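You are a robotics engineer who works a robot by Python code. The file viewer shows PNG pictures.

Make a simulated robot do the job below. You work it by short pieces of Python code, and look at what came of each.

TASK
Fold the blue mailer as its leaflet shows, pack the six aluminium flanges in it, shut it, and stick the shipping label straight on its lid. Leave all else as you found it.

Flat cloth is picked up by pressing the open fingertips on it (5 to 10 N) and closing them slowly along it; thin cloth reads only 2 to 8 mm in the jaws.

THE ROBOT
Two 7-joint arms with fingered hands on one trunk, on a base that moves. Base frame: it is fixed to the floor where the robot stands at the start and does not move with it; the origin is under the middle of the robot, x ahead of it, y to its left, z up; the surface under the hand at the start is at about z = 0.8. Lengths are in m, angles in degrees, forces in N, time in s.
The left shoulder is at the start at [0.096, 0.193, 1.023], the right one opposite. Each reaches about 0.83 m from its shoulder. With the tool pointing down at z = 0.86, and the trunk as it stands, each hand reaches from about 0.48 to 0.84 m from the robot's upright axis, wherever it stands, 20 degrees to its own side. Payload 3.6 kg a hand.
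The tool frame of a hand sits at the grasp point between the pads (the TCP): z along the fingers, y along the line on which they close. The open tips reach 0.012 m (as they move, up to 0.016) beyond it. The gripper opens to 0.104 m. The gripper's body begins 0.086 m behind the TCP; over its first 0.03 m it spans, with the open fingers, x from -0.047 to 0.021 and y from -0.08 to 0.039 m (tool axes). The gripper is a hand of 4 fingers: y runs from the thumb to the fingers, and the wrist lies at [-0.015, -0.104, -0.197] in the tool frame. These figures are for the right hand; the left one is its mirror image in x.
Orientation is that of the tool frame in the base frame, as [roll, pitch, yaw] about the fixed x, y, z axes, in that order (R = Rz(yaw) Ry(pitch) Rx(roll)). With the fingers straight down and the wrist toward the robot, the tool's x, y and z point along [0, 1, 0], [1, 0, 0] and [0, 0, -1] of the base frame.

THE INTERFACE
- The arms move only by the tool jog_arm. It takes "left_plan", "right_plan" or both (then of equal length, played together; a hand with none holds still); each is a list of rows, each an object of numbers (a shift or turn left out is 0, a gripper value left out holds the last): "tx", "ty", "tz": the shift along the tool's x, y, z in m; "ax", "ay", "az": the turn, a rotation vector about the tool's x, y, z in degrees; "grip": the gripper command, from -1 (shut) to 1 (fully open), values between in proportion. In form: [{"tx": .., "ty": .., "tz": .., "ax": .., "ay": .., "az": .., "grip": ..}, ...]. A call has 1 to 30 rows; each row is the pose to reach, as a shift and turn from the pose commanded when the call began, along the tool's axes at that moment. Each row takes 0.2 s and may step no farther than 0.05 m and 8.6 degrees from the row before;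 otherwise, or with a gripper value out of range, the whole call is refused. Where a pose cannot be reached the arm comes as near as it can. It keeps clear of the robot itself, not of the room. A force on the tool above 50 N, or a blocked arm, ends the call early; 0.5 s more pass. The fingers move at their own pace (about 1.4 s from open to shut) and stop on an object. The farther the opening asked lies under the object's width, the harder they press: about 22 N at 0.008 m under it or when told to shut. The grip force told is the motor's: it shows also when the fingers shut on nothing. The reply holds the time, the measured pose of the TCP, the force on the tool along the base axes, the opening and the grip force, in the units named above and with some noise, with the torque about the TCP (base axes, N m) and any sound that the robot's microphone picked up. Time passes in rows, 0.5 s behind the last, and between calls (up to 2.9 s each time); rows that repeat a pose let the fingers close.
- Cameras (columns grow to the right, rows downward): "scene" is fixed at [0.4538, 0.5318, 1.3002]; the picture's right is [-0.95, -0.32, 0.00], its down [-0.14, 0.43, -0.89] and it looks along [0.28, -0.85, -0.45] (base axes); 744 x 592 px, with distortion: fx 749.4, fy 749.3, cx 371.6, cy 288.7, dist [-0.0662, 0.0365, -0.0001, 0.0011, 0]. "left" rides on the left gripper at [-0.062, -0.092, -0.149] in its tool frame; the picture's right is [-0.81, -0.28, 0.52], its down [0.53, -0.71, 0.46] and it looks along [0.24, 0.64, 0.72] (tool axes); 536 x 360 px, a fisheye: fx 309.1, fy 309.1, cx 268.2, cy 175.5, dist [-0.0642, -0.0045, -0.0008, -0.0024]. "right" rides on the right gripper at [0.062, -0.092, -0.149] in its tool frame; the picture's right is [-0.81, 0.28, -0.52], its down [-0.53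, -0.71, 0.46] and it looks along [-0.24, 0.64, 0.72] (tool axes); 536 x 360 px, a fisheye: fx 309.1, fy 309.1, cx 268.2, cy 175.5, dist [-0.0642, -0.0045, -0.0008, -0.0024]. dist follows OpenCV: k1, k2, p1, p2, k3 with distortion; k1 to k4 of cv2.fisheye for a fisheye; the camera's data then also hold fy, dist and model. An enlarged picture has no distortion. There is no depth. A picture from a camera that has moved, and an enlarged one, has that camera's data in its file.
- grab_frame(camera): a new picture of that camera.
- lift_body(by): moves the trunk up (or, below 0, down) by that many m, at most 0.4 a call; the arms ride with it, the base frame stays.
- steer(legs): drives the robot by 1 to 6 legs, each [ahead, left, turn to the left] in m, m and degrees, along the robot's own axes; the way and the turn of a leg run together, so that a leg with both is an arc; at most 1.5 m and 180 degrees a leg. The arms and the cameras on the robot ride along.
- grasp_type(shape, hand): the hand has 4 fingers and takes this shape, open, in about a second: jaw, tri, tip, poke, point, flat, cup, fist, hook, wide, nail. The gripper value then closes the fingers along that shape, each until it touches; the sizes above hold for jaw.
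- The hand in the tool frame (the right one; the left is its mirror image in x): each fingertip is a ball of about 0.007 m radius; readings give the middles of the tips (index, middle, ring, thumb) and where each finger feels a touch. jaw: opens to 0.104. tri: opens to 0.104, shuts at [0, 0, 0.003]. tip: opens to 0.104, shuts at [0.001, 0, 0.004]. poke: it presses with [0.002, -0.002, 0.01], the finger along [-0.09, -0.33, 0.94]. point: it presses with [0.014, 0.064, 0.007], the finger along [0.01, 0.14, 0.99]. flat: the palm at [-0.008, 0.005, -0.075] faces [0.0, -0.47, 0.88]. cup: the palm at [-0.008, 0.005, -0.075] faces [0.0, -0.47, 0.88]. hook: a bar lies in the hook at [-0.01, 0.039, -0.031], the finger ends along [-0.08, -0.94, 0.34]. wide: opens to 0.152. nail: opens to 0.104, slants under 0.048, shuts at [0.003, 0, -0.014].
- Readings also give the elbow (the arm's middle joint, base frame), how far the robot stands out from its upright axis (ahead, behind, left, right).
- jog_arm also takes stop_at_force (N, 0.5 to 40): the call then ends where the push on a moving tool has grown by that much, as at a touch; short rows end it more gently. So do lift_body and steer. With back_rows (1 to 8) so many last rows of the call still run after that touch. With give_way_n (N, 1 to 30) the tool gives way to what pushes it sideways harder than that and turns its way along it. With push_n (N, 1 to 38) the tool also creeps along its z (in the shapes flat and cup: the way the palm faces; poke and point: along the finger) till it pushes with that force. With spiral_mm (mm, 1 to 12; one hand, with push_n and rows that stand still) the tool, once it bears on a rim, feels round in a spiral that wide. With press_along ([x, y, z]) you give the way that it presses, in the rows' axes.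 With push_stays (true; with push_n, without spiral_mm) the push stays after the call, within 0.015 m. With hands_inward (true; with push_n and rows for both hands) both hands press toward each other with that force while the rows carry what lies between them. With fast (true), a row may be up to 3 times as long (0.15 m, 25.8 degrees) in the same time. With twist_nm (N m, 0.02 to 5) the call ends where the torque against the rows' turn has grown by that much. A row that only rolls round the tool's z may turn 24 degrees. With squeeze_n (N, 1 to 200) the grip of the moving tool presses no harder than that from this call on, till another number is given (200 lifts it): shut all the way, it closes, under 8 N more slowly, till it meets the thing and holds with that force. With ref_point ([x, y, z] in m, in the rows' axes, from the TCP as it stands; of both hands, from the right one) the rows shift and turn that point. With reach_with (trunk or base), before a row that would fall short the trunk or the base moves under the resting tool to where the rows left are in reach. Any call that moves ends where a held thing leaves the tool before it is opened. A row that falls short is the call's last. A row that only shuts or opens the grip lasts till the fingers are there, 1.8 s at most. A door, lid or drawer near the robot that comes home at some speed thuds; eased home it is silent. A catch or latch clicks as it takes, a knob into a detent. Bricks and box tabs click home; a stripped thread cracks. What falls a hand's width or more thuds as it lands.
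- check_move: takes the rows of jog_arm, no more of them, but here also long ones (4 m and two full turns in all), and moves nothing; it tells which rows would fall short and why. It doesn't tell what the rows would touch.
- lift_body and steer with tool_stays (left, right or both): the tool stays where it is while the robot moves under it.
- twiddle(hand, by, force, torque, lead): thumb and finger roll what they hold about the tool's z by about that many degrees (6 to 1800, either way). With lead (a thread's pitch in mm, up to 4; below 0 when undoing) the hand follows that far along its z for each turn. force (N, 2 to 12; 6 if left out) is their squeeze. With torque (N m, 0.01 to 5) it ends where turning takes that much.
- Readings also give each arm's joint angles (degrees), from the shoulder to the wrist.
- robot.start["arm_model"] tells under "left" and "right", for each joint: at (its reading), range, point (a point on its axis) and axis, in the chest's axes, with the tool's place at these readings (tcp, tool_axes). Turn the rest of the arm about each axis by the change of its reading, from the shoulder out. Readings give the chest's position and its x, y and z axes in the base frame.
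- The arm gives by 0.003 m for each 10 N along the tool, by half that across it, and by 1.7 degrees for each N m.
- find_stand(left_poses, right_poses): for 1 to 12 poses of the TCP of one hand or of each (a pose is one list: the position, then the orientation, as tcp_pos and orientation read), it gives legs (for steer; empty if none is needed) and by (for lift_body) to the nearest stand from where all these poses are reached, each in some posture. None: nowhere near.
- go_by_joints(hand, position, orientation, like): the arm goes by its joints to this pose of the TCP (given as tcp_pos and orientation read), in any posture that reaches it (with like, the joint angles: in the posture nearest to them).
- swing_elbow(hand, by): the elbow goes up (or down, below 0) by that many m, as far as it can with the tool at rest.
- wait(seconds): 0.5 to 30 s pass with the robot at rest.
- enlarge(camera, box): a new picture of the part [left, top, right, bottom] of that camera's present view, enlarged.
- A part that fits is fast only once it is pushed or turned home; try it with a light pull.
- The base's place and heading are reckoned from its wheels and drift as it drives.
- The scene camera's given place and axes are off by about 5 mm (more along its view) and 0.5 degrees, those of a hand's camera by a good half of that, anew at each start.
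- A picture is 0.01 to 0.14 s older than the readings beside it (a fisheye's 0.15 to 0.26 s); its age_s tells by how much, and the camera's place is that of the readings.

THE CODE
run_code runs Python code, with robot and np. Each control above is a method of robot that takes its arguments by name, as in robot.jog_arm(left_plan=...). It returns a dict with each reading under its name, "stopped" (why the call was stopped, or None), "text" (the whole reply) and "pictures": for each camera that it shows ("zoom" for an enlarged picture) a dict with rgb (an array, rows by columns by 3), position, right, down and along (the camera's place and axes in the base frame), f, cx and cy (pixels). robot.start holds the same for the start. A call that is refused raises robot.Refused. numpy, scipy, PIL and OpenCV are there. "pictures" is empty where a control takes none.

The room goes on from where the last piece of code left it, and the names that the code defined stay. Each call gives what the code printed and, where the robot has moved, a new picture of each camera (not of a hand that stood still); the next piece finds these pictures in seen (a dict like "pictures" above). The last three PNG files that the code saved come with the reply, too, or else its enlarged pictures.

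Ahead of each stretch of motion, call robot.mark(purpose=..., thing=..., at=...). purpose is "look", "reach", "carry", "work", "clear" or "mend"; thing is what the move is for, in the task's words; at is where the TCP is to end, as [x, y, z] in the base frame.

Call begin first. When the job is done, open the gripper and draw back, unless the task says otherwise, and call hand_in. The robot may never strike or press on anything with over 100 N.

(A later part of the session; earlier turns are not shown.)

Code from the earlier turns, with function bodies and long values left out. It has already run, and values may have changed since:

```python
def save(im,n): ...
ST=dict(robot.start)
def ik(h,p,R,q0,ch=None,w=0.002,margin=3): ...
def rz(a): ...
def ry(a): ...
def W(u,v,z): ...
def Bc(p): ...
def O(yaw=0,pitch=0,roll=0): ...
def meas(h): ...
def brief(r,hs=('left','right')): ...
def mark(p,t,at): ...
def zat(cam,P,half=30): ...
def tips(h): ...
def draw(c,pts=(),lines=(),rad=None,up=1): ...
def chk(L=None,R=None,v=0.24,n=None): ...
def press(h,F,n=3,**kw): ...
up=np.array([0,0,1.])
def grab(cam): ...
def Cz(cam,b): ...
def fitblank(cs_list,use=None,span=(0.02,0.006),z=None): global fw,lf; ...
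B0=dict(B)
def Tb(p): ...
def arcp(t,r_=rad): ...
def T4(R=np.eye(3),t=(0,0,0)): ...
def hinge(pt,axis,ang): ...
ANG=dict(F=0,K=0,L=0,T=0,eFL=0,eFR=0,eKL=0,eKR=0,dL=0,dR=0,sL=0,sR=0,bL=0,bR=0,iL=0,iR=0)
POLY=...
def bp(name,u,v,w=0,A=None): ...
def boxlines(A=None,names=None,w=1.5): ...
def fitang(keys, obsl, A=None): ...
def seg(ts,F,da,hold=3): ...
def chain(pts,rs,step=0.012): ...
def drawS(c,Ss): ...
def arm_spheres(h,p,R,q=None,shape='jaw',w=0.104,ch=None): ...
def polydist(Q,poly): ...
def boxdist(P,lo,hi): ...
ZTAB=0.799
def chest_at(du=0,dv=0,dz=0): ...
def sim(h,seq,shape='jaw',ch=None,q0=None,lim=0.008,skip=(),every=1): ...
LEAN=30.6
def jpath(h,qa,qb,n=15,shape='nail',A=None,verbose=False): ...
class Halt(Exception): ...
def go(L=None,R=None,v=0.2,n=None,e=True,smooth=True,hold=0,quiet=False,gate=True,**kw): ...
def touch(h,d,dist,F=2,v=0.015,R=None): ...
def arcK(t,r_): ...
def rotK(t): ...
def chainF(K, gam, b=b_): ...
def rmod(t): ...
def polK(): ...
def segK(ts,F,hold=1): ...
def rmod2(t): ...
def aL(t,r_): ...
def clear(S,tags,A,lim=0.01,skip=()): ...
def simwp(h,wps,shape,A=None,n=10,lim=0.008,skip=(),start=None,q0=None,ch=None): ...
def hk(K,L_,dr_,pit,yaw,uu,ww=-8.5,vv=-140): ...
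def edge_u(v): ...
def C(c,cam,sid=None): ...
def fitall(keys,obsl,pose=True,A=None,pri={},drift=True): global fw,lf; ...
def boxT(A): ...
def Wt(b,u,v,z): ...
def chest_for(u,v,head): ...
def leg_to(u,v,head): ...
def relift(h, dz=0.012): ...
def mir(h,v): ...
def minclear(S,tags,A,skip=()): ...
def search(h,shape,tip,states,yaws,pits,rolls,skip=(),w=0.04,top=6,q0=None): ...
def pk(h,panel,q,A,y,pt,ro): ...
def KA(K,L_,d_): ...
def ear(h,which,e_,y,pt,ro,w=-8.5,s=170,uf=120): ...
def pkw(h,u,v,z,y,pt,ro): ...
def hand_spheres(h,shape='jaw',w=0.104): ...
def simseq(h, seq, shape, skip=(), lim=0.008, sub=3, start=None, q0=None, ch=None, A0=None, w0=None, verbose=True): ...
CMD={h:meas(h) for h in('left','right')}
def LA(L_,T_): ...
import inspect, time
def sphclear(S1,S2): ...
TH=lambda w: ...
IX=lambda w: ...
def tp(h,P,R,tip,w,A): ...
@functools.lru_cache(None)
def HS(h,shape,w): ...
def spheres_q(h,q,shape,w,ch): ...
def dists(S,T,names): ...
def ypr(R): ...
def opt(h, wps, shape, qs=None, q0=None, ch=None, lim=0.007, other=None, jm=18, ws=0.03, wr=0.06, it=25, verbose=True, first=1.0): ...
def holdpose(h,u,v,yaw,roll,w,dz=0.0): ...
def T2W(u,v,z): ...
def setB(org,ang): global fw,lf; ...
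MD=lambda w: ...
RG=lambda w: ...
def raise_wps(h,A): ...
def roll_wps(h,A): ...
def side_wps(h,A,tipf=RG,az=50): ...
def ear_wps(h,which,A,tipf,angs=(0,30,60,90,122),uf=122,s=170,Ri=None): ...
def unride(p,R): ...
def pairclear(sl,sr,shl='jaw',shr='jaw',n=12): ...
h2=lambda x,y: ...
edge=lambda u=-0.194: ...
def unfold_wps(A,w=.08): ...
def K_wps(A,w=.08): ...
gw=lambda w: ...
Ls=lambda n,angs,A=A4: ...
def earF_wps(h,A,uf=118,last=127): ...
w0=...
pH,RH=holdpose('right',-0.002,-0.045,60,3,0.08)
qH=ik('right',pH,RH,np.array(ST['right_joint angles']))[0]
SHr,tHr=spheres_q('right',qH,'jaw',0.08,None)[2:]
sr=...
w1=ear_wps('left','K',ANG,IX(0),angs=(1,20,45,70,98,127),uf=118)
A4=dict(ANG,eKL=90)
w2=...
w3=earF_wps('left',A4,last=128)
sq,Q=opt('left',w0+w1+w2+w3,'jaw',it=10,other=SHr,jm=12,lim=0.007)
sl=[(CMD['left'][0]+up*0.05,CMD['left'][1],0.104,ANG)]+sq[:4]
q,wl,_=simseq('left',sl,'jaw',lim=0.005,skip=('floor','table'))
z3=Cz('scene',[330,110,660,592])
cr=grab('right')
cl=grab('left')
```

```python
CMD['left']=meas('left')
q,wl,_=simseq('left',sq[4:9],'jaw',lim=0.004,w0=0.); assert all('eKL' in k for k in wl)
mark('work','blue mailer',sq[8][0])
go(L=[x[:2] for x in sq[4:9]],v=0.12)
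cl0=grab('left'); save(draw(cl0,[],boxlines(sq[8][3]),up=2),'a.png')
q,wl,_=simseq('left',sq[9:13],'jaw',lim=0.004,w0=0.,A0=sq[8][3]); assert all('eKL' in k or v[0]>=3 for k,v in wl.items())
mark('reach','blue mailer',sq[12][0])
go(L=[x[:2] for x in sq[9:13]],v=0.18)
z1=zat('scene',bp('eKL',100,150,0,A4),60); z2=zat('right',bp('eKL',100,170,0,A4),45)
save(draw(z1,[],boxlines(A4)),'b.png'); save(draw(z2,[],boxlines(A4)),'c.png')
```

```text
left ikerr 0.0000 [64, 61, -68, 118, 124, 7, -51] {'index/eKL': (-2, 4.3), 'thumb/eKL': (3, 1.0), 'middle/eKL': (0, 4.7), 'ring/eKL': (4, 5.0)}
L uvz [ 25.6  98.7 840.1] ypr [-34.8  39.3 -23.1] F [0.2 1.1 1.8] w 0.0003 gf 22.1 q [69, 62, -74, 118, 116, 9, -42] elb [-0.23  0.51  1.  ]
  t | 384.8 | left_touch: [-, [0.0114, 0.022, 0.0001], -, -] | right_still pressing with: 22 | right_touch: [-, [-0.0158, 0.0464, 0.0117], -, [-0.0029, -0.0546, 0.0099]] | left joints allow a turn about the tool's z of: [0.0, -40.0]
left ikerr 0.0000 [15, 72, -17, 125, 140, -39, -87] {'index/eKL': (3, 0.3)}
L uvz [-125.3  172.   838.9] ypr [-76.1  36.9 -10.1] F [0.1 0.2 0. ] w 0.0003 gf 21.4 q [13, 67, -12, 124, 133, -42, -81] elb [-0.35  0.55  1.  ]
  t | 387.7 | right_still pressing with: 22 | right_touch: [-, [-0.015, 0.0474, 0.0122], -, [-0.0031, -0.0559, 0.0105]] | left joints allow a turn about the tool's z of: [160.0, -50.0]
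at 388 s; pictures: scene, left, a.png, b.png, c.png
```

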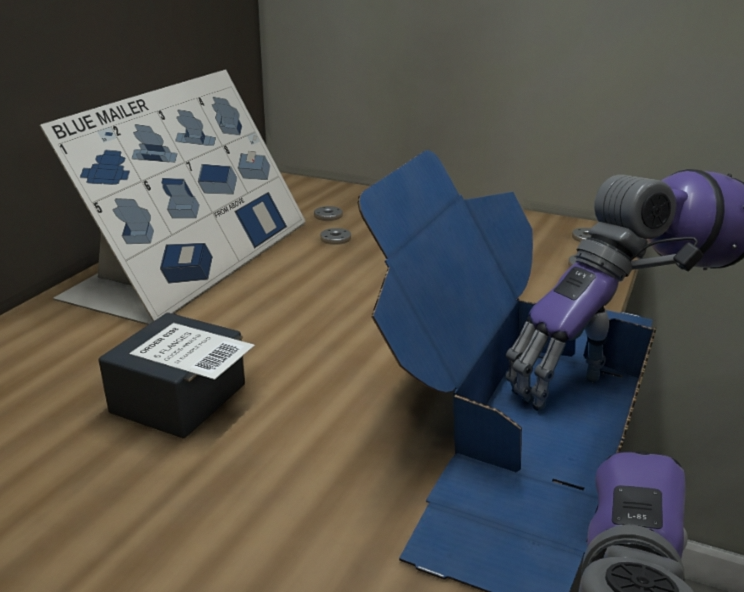

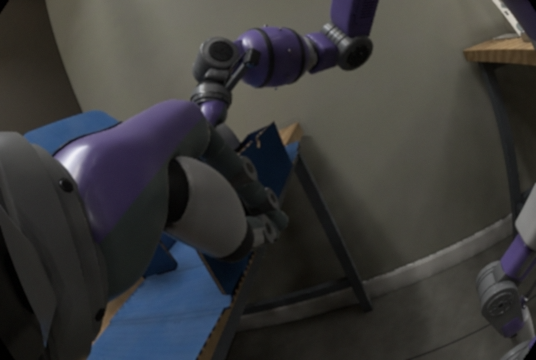

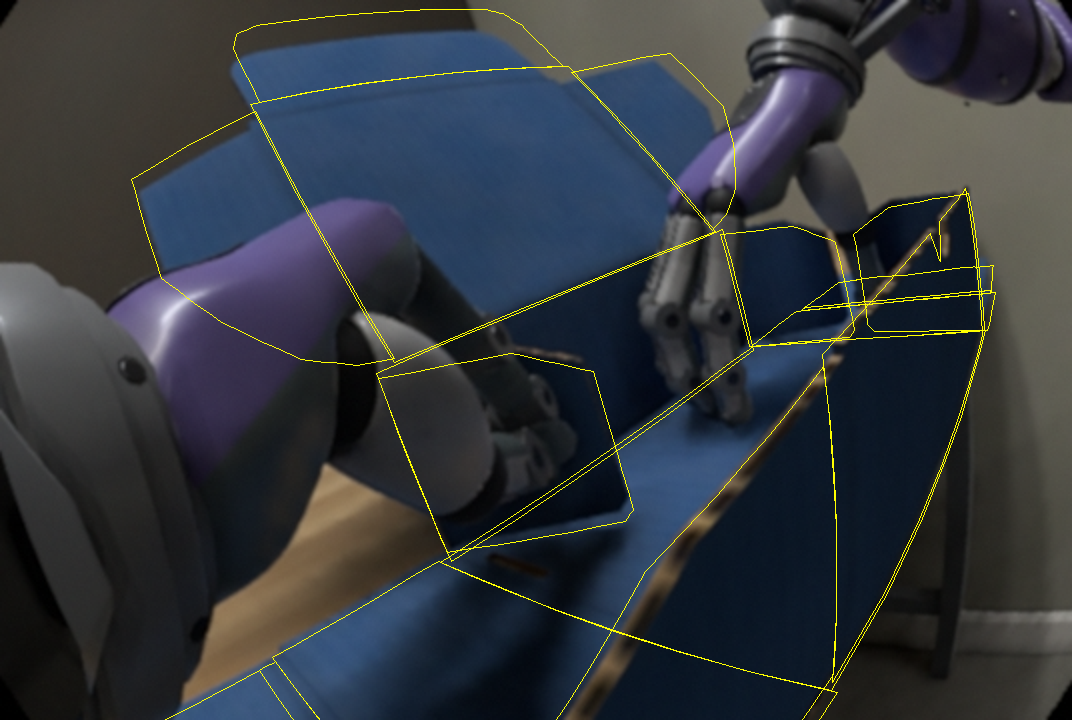

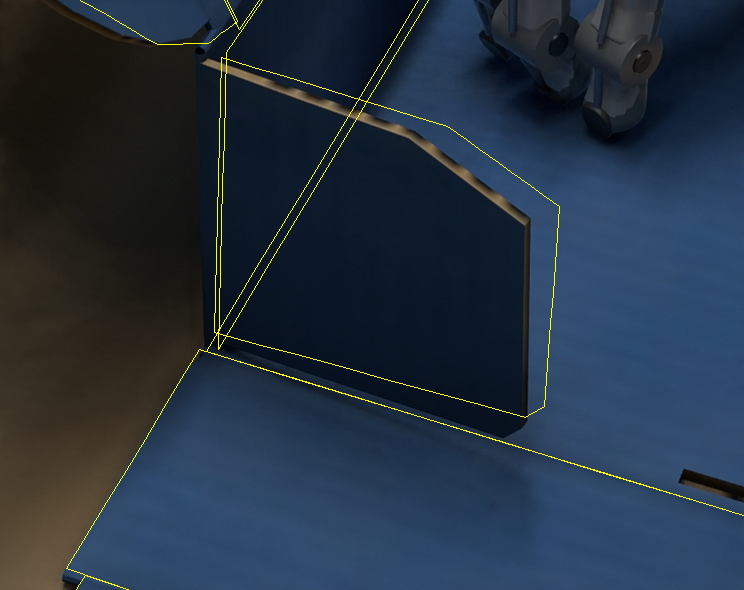

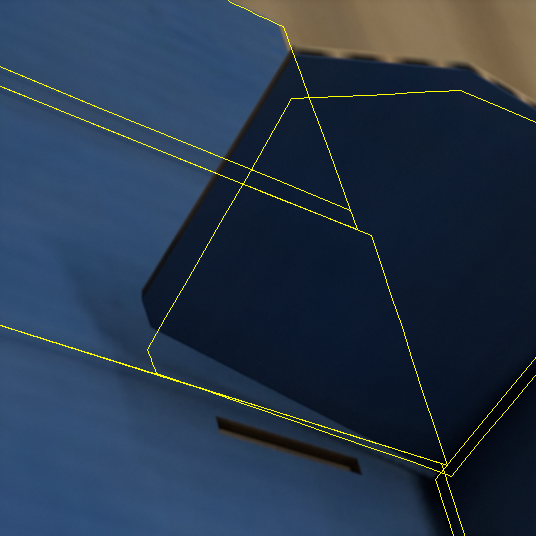

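```python
ANG['eKL']=84
obs=[(z1,(63,578),'sL',(77.5,193,1.5)),(z1,(527,219),'eKL',(133,186.7,0)),(z1,(410,133),'eKL',(145.5,163,0)),(z1,(204,61),'eKL',(149,115,0)),(z1,(503,438),'eKL',(79,183,-1.5)),(z2,(291,49),'eKL',(133,186.7,0)),(z2,(152,327),'eKL',(79,183,1.5))]
fitall(['K','eKL'],obs,pose=False,drift=False)
w3=earF_wps('left',ANG,last=129)
sf,Q=opt('left',w3[1:],'jaw',it=10,other=SHr,jm=12,lim=0.005)
q,wl,_=simseq('left',sf,'jaw',lim=0.008,w0=0.); assert all('eFL' in k or v[0]>=3 for k,v in wl.items())
mark('work','blue mailer',sf[-1][0])
go(L=[x[:2] for x in sf],v=0.12)
A5=dict(ANG,eFL=89)
Rb=O(-78,45,0); pb=W(-0.06,0.215,0.85)-Rb@mir('left',IX(0))
mark('clear','blue mailer',pb)
go(L=[(pb,Rb)],v=0.18)
z1=zat('scene',bp('floor',0,150,30,A5),95); z2=zat('right',bp('floor',0,130,30,A5),70); cl=grab('left')
save(draw(z1,[],boxlines(A5)),'a.png'); save(draw(z2,[],boxlines(A5)),'b.png'); save(draw(cl,[],boxlines(A5)+edge(-.188),up=2),'c.png')
```

```text
{'K': 85.5, 'eKL': 82.1} pose [ 0.4767 -0.1891] -7.9 soff [-0.001  -0.0003 -0.0041] res mm [1.9 0.6 1.9 0.6 0.6 2.3 1.3]
0 [-83. 169. 839.] [-76.  39.  -1.] [16, 62, -12, 123, 129, -38, -83] err 0.0 pen 0.0
1 [-55. 153. 837.] [-80.  40.   5.] [25, 58, -18, 119, 124, -39, -83] err 0.0 pen 0.0
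2 [-37. 132. 842.] [-85.  40.   8.] [34, 54, -23, 116, 120, -42, -81] err 0.0 pen 0.0
3 [-34. 119. 842.] [-88.  40.  10.] [37, 52, -26, 115, 118, -43, -81] err 0.0 pen 0.0
4 [-35. 105. 842.] [-89.  41.   9.] [39, 50, -28, 114, 118, -44, -80] err 0.0 pen 0.1
cost 0.5
left ikerr 0.0000 [39, 50, -28, 114, 118, -44, -80] {'ring/eFL': (0, 1.0), 'middle/eFL': (2, 2.3), 'index/eFL': (0, 3.0), 'ring/eKL': (7, 3.7)}
L uvz [-35.3 105.6 839.5] ypr [-88.7  41.1   8.2] F [-0.1 -0.   0.7] w 0.0003 gf 22.0 q [39, 50, -28, 114, 118, -44, -80] elb [-0.29  0.48  0.93]
  t | 389.7 | right_still pressing with: 22 | right_touch: [-, [-0.0148, 0.047, 0.0108], -, [-0.0031, -0.0548, 0.0101]] | left joints allow a turn about the tool's z of: [240.0, -30.0]
L uvz [-56.5 222.9 848. ] ypr [-78.4  45.2   0.4] F [ 0.3 -0.8  0.2] w 0.0003 gf 21.9 q [16, 60, -5, 110, 141, -54, -95] elb [-0.35  0.53  0.97]
  t | 391.2 | right_still pressing with: 22 | right_touch: [-, [-0.0146, 0.0465, 0.0114], -, [-0.0035, -0.0547, 0.0093]] | left joints allow a turn about the tool's z of: [140.0, -90.0]
at 391 s; pictures: scene, left, a.png, b.png, c.png
```

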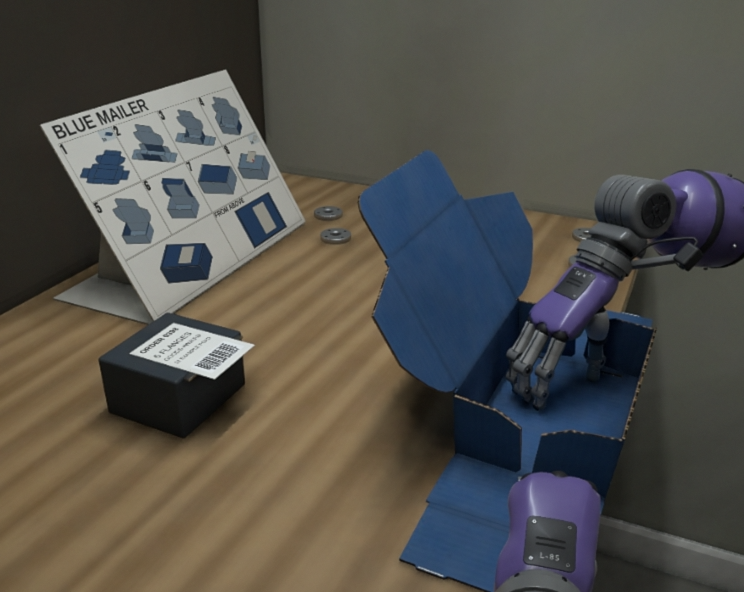

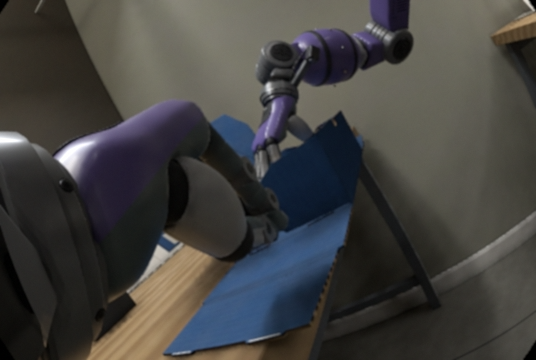

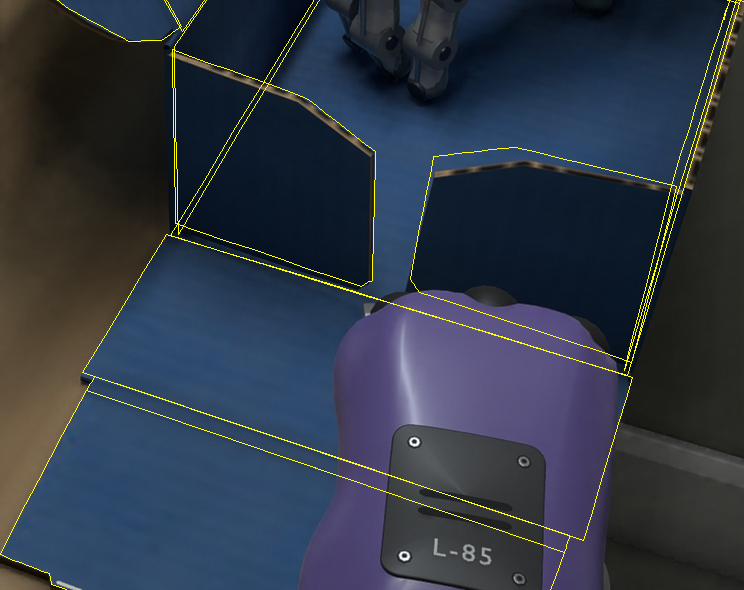

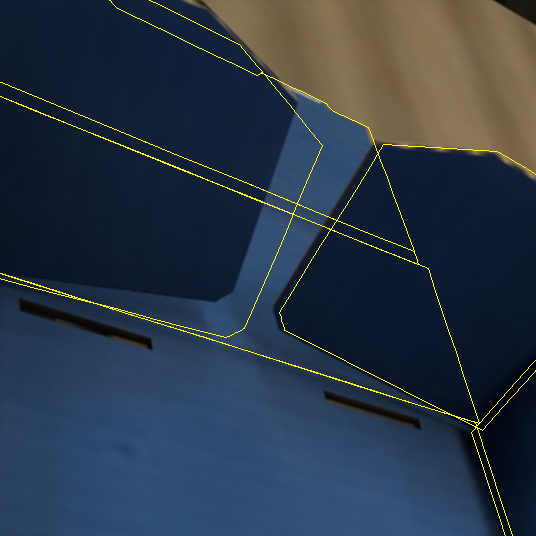

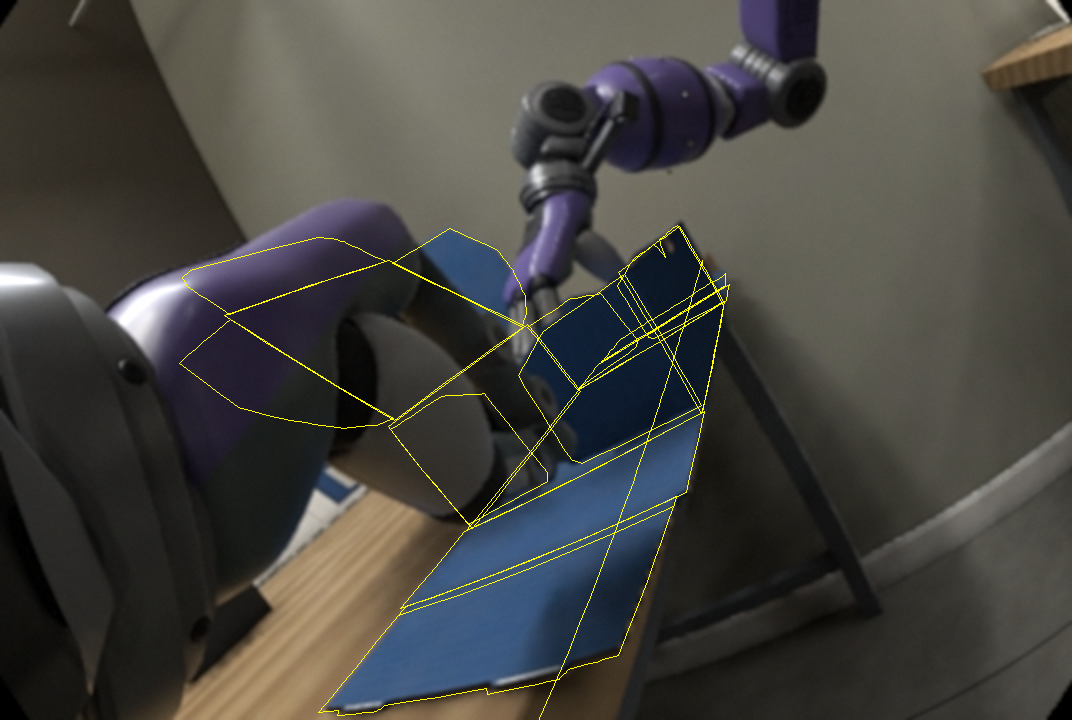

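```python
ANG.update(eFL=83,F=85.5)
z1=zat('left',bp('iL',-60,265,0),55); z2=Cz('scene',[560,280,700,440]); z3=Cz('scene',[470,470,640,592])
print(Bc(z1['position']),Tb(z1['position']))
save(draw(z1,[],edge(-.188)+edge(-.198)),'a.png'); save(draw(z2,[],edge(-.188)+edge(-.198)),'b.png'); save(draw(z3,[],edge(-.188)+edge(-.198)),'c.png')
```

```text
[-0.1508  0.3793  0.8829] [-0.2856  0.497   0.8829]
at 391 s; pictures: a.png, b.png, c.png
```

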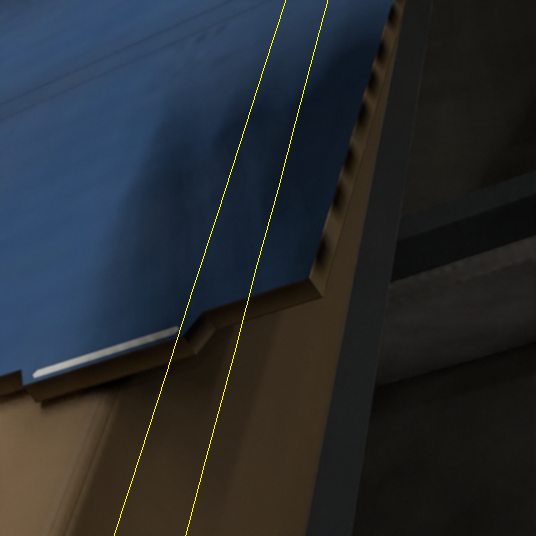

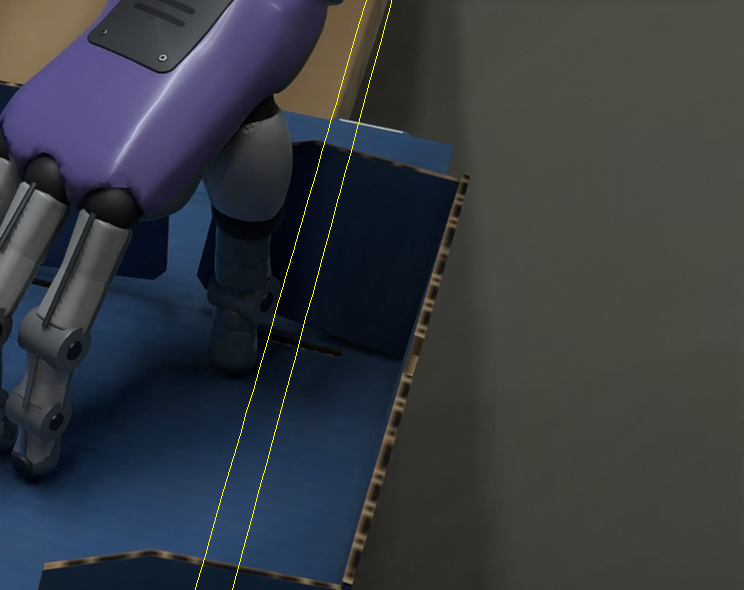

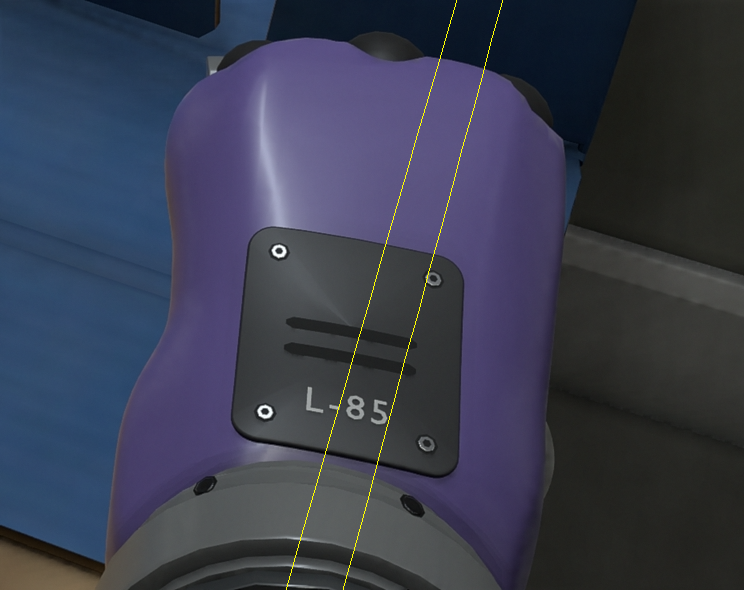

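```python
def tabled(P): 
    P=P.copy(); P[:,0]-=(P[:,1]+0.45)*0.0135; return boxdist(P,[-.1945,-.53,.70],[.65,.62,ZTAB])
exec(inspect.getsource(dists).replace('boxdist(P,[-.192,-.53,.76],[.65,.6,ZTAB])','tabled(P)').replace('boxdist(P,[-.187,-.53,.76],[.65,.6,ZTAB])','tabled(P)')) if False else None
def dists(S,T,names):
    D=[polydist((S[:,:3]-T[n][:3,3])@T[n][:3,:3],POLY[n])-S[:,3]-0.0015 for n in names]
    P=(S[:,:3]-np.r_[B0['org'],0])@rz(B0['ang'])
    D.append(tabled(P)-S[:,3]); D.append(P[:,1]+0.505-S[:,3]); D.append(boxdist(P,[.165,.195,.79],[.33,.32,.868])-S[:,3])
    D.append(boxdist((P-[.38,0,.8])@ry(LEAN),[0,-.29,0],[.006,.125,.30])-S[:,3])
    return np.array(D)
def clear(S,tags,A,lim=0.01,skip=()):
    names=list(POLY); D=dists(S,boxT(A),names); out={}
    for n,d in zip(names+['table','wall','disp','leaflet'],D):
        for i in np.where(d<lim)[0]:
            k=(tags[i],n)
            if k not in skip and tags[i] not in skip and n not in skip: out[k]=min(out.get(k,999),round(d[i]*1000))
    return {f'{a_}/{b_}':int(v) for (a_,b_),v in out.items()}
for w in(0.0,0.03,0.056,0.08):
    S,t=hand_spheres('right','jaw',w); print(w,[(x*1000).round(0).astype(int).tolist() for x,tt in zip(S,t) if tt=='middle'][:8:2],[(x*1000).round(0).astype(int).tolist() for x,tt in zip(S,t) if tt=='thumb'][::3])
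def side_wps(h,A,ue=-58):
    sg=1 if h=='left' else -1; n='L' if sg>0 else 'R'; o=[]; fs=[(t,'i'+n) for t in('index','ring','middle')]
    o.append(dict(P=W(-0.085,sg*0.30,0.825),tip=RG(.03),w=.03,A=A,R0=O(-sg*72,56,0),wR=.1,wp=.5))
    o.append(dict(P=W(-0.072,sg*0.293,0.785),tip=RG(.05),w=.05,A=A,R0=O(-sg*68,64,0),wR=.1,wp=1.))
    for s_,d,u_,vv,ww,w,ya,pt in((0,0,ue,262,-22,.056,68,66),(14,4,ue,260,-14,.056,70,63),(32,8,-35,257,-9.5,.06,78,57),(58,9,0,255,-8.5,.07,86,50)):
        A2=dict(A); A2.update({'s'+n:s_,'b'+n:d,'i'+n:d}); o.append(dict(P=bp('i'+n,u_,sg*vv,ww,A2),tip=RG(w),w=w,A=A2,R0=O(-sg*ya,pt,0),wR=.1,skip=fs if s_>0 else [],cone=0.3 if s_>0 else 0.1))
    for s_,b_,i_,w,pt in((80,10,9,.07,46),(90,14,12,.07,45),(90,35,25,.07,38),(90,62,28,.066,25)):
        A2=dict(A); A2.update({'s'+n:s_,'b'+n:b_,'i'+n:i_,'eK'+n:90,'eF'+n:90}); o.append(dict(P=bp('i'+n,0,sg*255,-8.5,A2),tip=MD(w),w=w,A=A2,R0=O(-sg*90,pt,0),wR=0.3,skip=fs+[('thumb','s'+n)]))
    return o
SHr=spheres_q('right',np.array(ST['right_joint angles']),'jaw',0.08,None)[2]
ss,Q=opt('left',side_wps('left',ANG),'jaw',it=14,other=SHr,jm=12,lim=0.008)
q,wl,_=simseq('left',ss,'jaw',lim=0.008,w0=0.)
```

```text
0.0 [[-11, 7, 4, 7], [-11, 14, -14, 8], [-11, 18, -21, 8], [-11, 27, -36, 9]] [[0, -7, 2, 7], [0, -12, -24, 9], [0, -19, -42, 10], [0, -25, -60, 12], [0, -35, -84, 17]]
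0.03 [[-11, 22, 4, 7], [-11, 28, -14, 8], [-11, 32, -25, 8], [-11, 36, -36, 9]] [[0, -22, 2, 7], [0, -25, -24, 9], [0, -28, -42, 10], [0, -32, -60, 12], [0, -38, -84, 17]]
0.056 [[-11, 35, 4, 7], [-11, 40, -14, 8], [-11, 42, -25, 8], [-11, 45, -36, 9]] [[0, -35, 2, 7], [0, -36, -24, 9], [0, -37, -42, 10], [0, -38, -60, 12], [0, -40, -84, 17]]
0.08 [[-11, 47, 4, 7], [-11, 50, -14, 8], [-11, 51, -25, 8], [-11, 53, -36, 9]] [[0, -47, 2, 7], [0, -46, -24, 9], [0, -45, -42, 10], [0, -43, -60, 12], [0, -42, -84, 17]]
0 [-113.  309.  805.] [-83.  59.   0.] [10, 44, 10, 86, 143, -90, -106] err 0.1 pen 0.0
1 [-102.  300.  755.] [-75.  64.   1.] [13, 36, 7, 75, 143, -91, -115] err 0.0 pen 0.0
2 [-88. 268. 746.] [-72.  65.   0.] [15, 33, 4, 77, 142, -85, -116] err 0.0 pen 0.0
3 [-87. 268. 798.] [-79.  64.   2.] [13, 38, 6, 87, 143, -84, -109] err 0.0 pen 0.0
4 [-65. 248. 849.] [-82.  58.   1.] [16, 45, 5, 98, 142, -75, -97] err 0.0 pen 0.0
5 [-29. 208. 888.] [-86.  51.   1.] [31, 49, -5, 102, 135, -69, -85] err 0.0 pen 0.0
6 [-11. 164. 909.] [-90.  46.   0.] [44, 48, -15, 104, 128, -67, -75] err 0.0 pen 0.0
7 [-11. 134. 908.] [-90.  45.  -0.] [47, 46, -19, 106, 123, -63, -70] err 0.0 pen 0.0
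8 [-11. 108. 893.] [-90.  38.  -0.] [52, 45, -26, 109, 114, -61, -63] err 0.0 pen 0.0
9 [-11.  96. 873.] [-90.  26.   0.] [60, 45, -34, 111, 101, -61, -51] err 0.0 pen 0.3
cost 5.5
left ikerr 0.0000 [64, 49, -40, 111, 104, -57, -52] {'middle/iL': (-2, 4.7), 'ring/iL': (1, 4.0), 'ring/table': (7, 3.0), 'index/iL': (-3, 5.0), 'thumb/sL': (4, 10.0), 'thumb/eFL': (8, 10.0)}
at 391 s; pictures: none, as the robot has not moved
```

```python
mark('reach','blue mailer',ss[2][0])
go(L=[(x[0],x[1],gw(x[2])) for x in ss[:3]],v=0.17)
print([(Bc(t)*1000).round(1) for t in tips('left')])
z1=zat('left',bp('iL',-60,265,0),70); save(draw(z1,list(tips('left')),boxlines(ANG,['iL']),rad=.007),'a.png')
```

```text
L uvz [-87.7 268.1 746.2] ypr [-73.   65.3   1.2] F [-0.5  0.8  0. ] w 0.0524 gf 0.0 q [14, 34, 4, 77, 143, -85, -117] elb [-0.39  0.44  0.88]
  t | 393.3 | left_touch: [-, [0.0165, 0.0583, -0.0247], -, -] | right_still pressing with: 22 | right_touch: [-, [-0.0151, 0.0471, 0.0121], -, [-0.0039, -0.0563, 0.0102]] | left joints allow a turn about the tool's z of: [80.0, -130.0]
[array([-87.9, 248.6, 776.3]), array([-71.9, 254.1, 776.2]), array([-56.9, 263.3, 778.4]), array([-91.6, 279.6, 713.3])]
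at 393 s; pictures: scene, left, a.png
```

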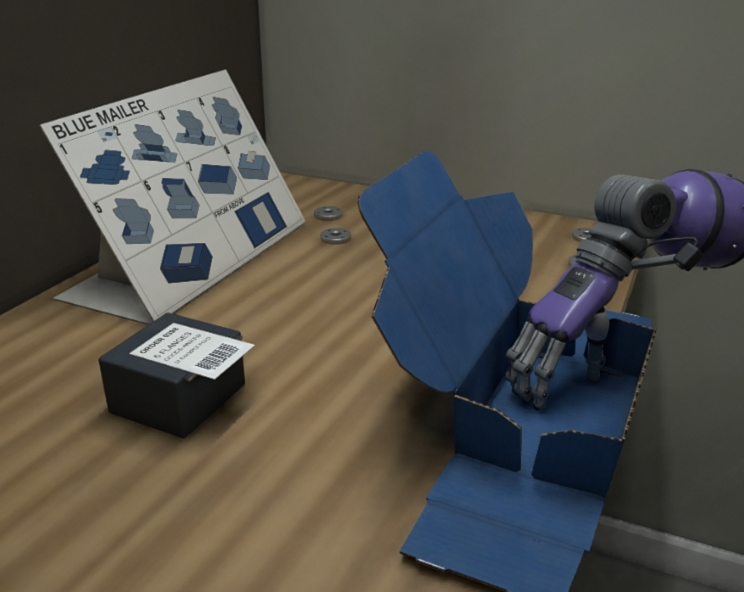

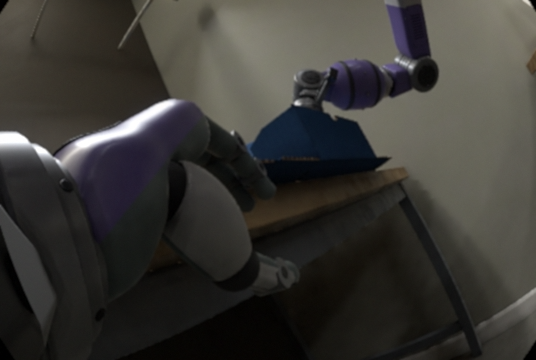

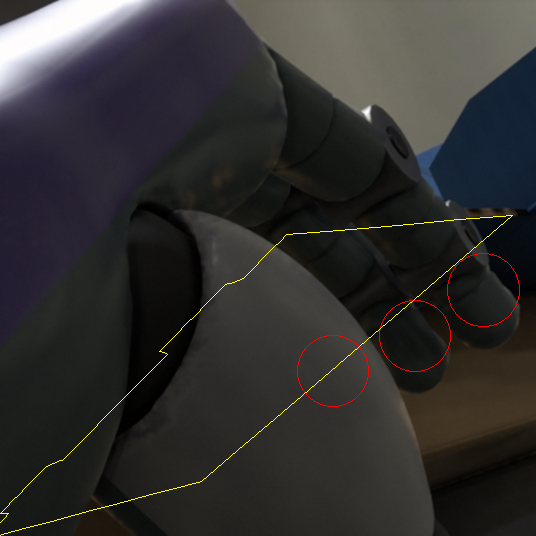

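```python
mark('work','blue mailer',ss[7][0])
go(L=[(x[0],x[1],gw(x[2])) for x in ss[3:8]],v=0.13)
A=ss[7][3]
z1=Cz('scene',[400,200,680,560]); cr=grab('right'); cl=grab('left')
save(draw(z1,list(tips('left')),boxlines(A),rad=.007),'b.png'); save(np.vstack([draw(cr,list(tips('left')),boxlines(A),up=2,rad=.007),draw(cl,[],boxlines(A),up=2)]),'c.png')
```

```text
L uvz [-10.5 136.2 906.9] ypr [-90.1  44.7   0.1] F [0.1 1.  1.2] w 0.0694 gf 0.0 q [48, 47, -20, 106, 125, -62, -72] elb [-0.25  0.48  0.93]
  t | 396.0 | left_touch: [[-0.0104, 0.0444, 0.0113], [0.0072, 0.0424, 0.0116], -, -] | right_still pressing with: 22 | right_touch: [-, [-0.015, 0.0474, 0.0117], -, [-0.0032, -0.0559, 0.0101]] | left joints allow a turn about the tool's z of: [140.0, -40.0]
at 396 s; pictures: scene, left, b.png, c.png
```

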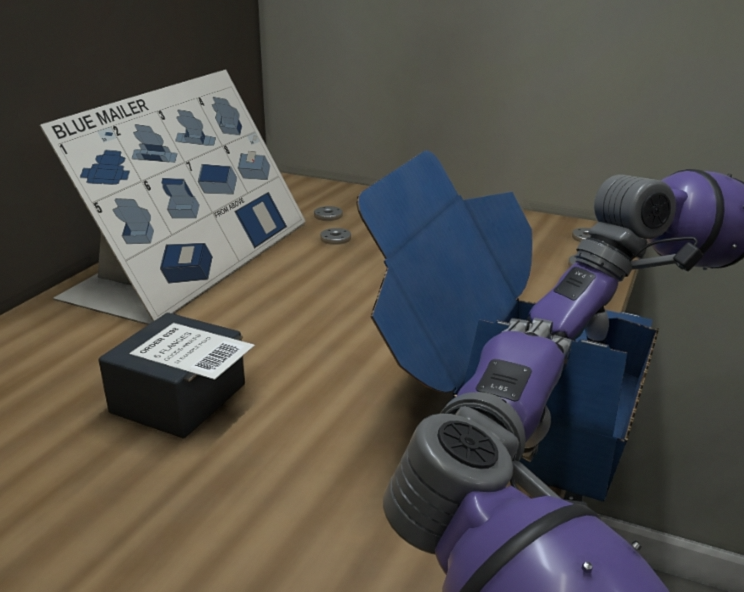

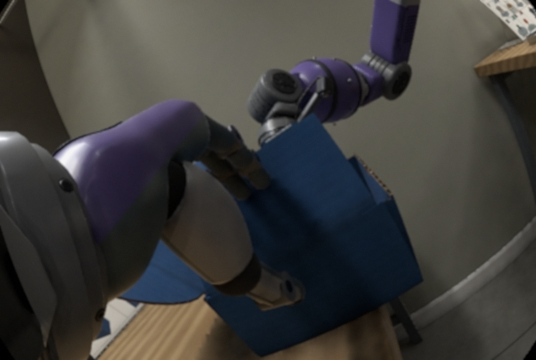

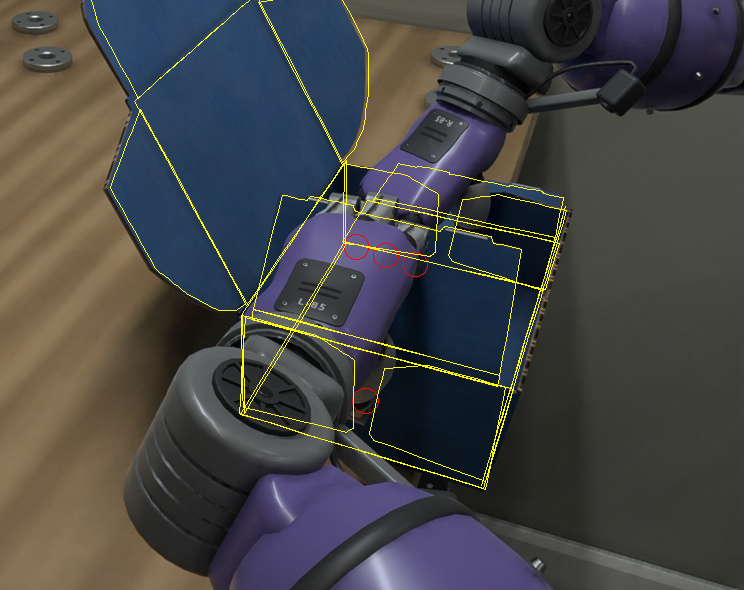

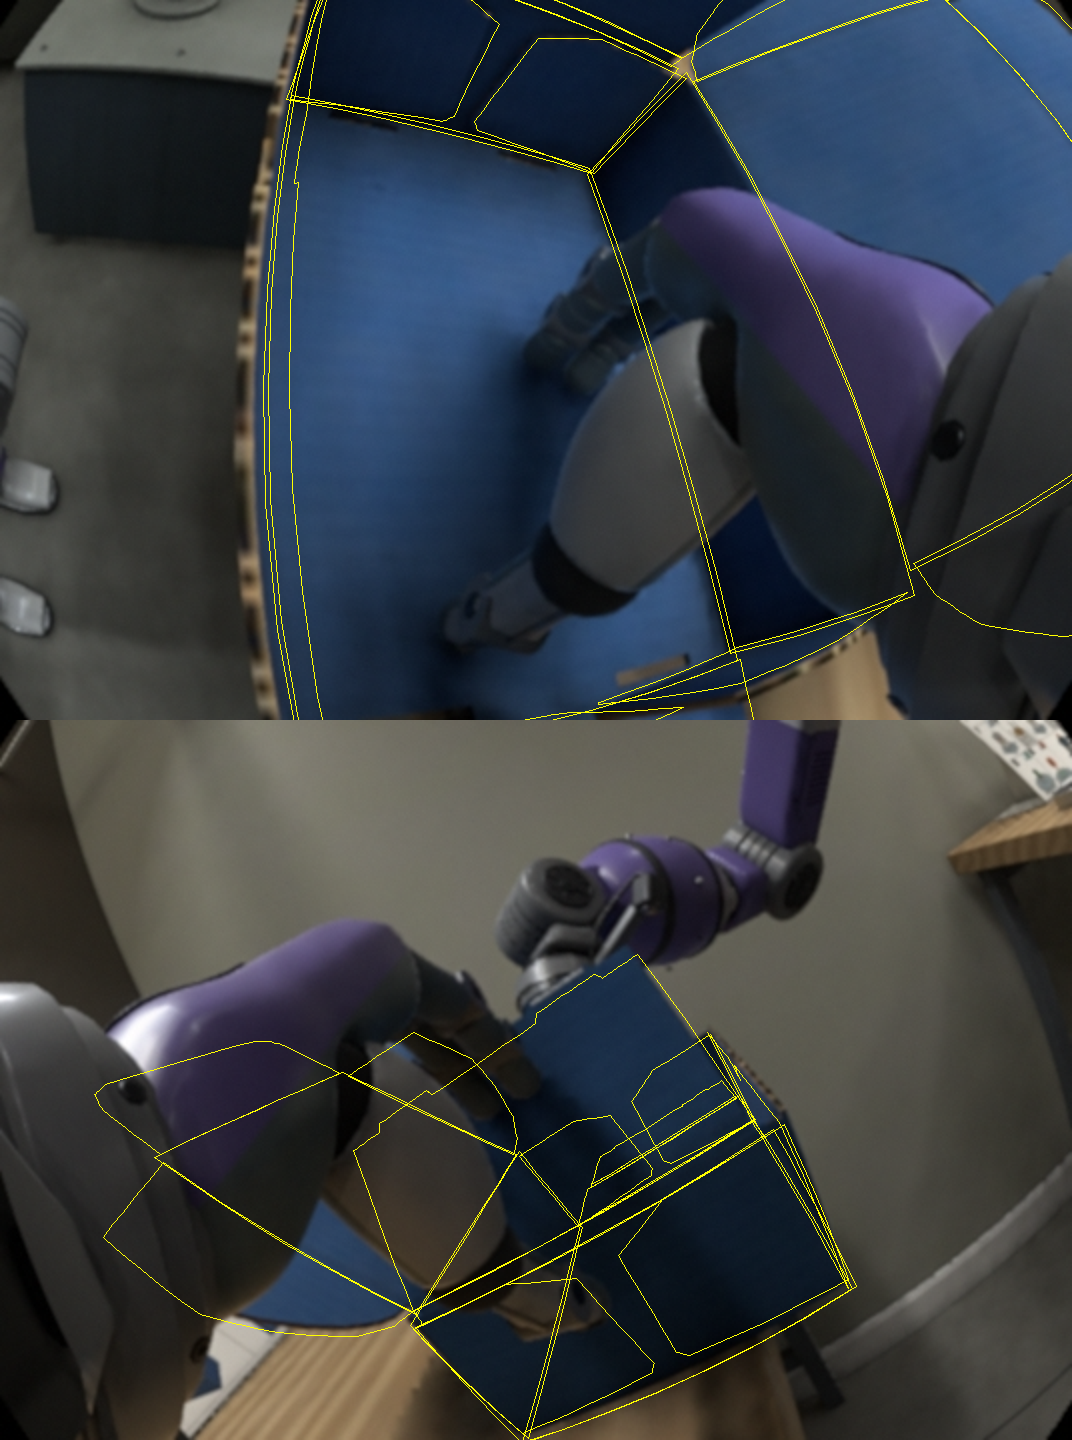

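```python
ANG.update(F=83.5,eKL=90,eFL=90,sL=90,bL=14,iL=12)
def rollseq(h,A,states,gap=0.0005,u0=0.0):
    sg=1 if h=='left' else -1; n='L' if sg>0 else 'R'; o=[]
    for b_,i_,d,pt in states:
        A2=dict(A); A2.update({'s'+n:90,'b'+n:b_,'i'+n:i_,'eK'+n:90,'eF'+n:90})
        Pf=bp('i'+n,u0,sg*(200+d),-8.5,A2); vf=sg*Bc(Pf)[1]; R=O(-sg*90,pt,0)
        # opening so that the thumb ball just meets the outer wall
        f=lambda w:sg*Bc(Pf-R@mir(h,MD(w))+R@mir(h,TH(w)))[1]-(0.127+gap)
        from scipy.optimize import brentq
        w=brentq(f,-0.01,0.2); w=min(w,0.075); o.append((Pf-R@mir(h,MD(w)),R,w,A2))
    return o
s1=[ss[8]]+rollseq('left',ANG,((62,28,55,24),(82,32,54,12),(90,45,52,2),(90,62,48,-3),(90,74,44,-3)))
for x in s1: print((Bc(x[0])*1000).round(0),ypr(x[1]).round(0),round(x[2],4),'thumb',(Bc(x[0]+x[1]@mir('left',TH(x[2])))*1000).round(0),'finger',(Bc(x[0]+x[1]@mir('left',MD(x[2])))*1000).round(0))
q,wl,_=simseq('left',s1,'jaw',lim=0.006)
for x in s1: print(round(1000*sphclear(arm_spheres('left',x[0],x[1],ik('left',x[0],x[1],q)[0],'jaw',x[2])[0],SHr)),end=' ')
```

```text
[-11. 108. 893.] [-90.  38.  -0.] 0.07 thumb [-11. 140. 865.] finger [ -0.  71. 916.]
[-11.  94. 875.] [-90.  24.   0.] 0.0606 thumb [-11. 128. 858.] finger [  0.  57. 887.]
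[-11.  94. 859.] [-90.  12.   0.] 0.0544 thumb [-11. 128. 849.] finger [  0.  59. 862.]
[-11.  98. 848.] [-90.   2.   0.] 0.0433 thumb [-11. 128. 844.] finger [  0.  69. 845.]
[-11. 105. 842.] [-90.  -3.   0.] 0.0307 thumb [-11. 128. 841.] finger [  0.  81. 837.]
[-11. 109. 841.] [-90.  -3.   0.] 0.0209 thumb [-11. 128. 839.] finger [  0.  91. 835.]
left ikerr 0.0000 [77, 41, -51, 113, 79, -77, -29] {'index/iL': (-2, 0.7), 'middle/iL': (-3, 0.7), 'ring/iL': (0, 6.0), 'thumb/eFL': (2, 4.7), 'thumb/sL': (-1, 3.3), 'thumb/bL': (0, 4.7)}
73 50 42 45 49 56
at 396 s; pictures: none, as the robot has not moved
```

```python
s1=[ss[8]]+rollseq('left',ANG,((62,28,55,24),(82,32,54,13),(90,45,52,4),(90,62,48,0),(90,74,44,0)),gap=0.001)
mark('work','blue mailer',s1[3][0])
go(L=[(x[0],x[1],gw(x[2])) for x in s1[:4]],v=0.1,hold=1)
brief(ST|{'text':''},['right'])
A=s1[3][3]; print([(Bc(t)*1000).round(1) for t in tips('left')])
z1=Cz('scene',[400,270,680,560]); cr=grab('right'); cl=grab('left')
save(draw(z1,list(tips('left')),boxlines(A),rad=.007),'b.png'); save(np.vstack([draw(cr,list(tips('left')),boxlines(A,['iL','bL','F']),up=2,rad=.007),draw(cl,[],boxlines(A,['iL','bL','sL','F']),up=2)]),'c.png')
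```

```text
L uvz [-10.   99.5 844.9] ypr [-90.    4.1   0. ] F [ 0.7 -0.5  2.1] w 0.0402 gf 1.8 q [74, 43, -49, 113, 83, -71, -32] elb [-0.17  0.44  0.97]
  t | 399.3 | left_touch: [[-0.006, 0.0228, 0.0077], -, -, [0.0004, -0.0196, 0.0031]] | right_still pressing with: 22 | right_touch: [-, [-0.0147, 0.0468, 0.0116], -, [-0.0032, -0.0547, 0.0103]] | left joints allow a turn about the tool's z of: [170.0, -100.0]
R uvz [ -1.8 -42.9 813.5] ypr [59.9  1.3  2.6] F [-0.6  0.4 22.8] w 0.081 gf 2.9 q [66, 43, -44, 114, 68, -69, -14] elb [-0.25 -0.33  0.94]
  t | 399.3 | 
[array([-16. ,  72.2, 843. ]), array([  0.6,  70.9, 842.8]), array([ 18. ,  74.5, 846.7]), array([-10.3, 124.3, 840.3])]
at 399 s; pictures: scene, left, b.png, c.png
```

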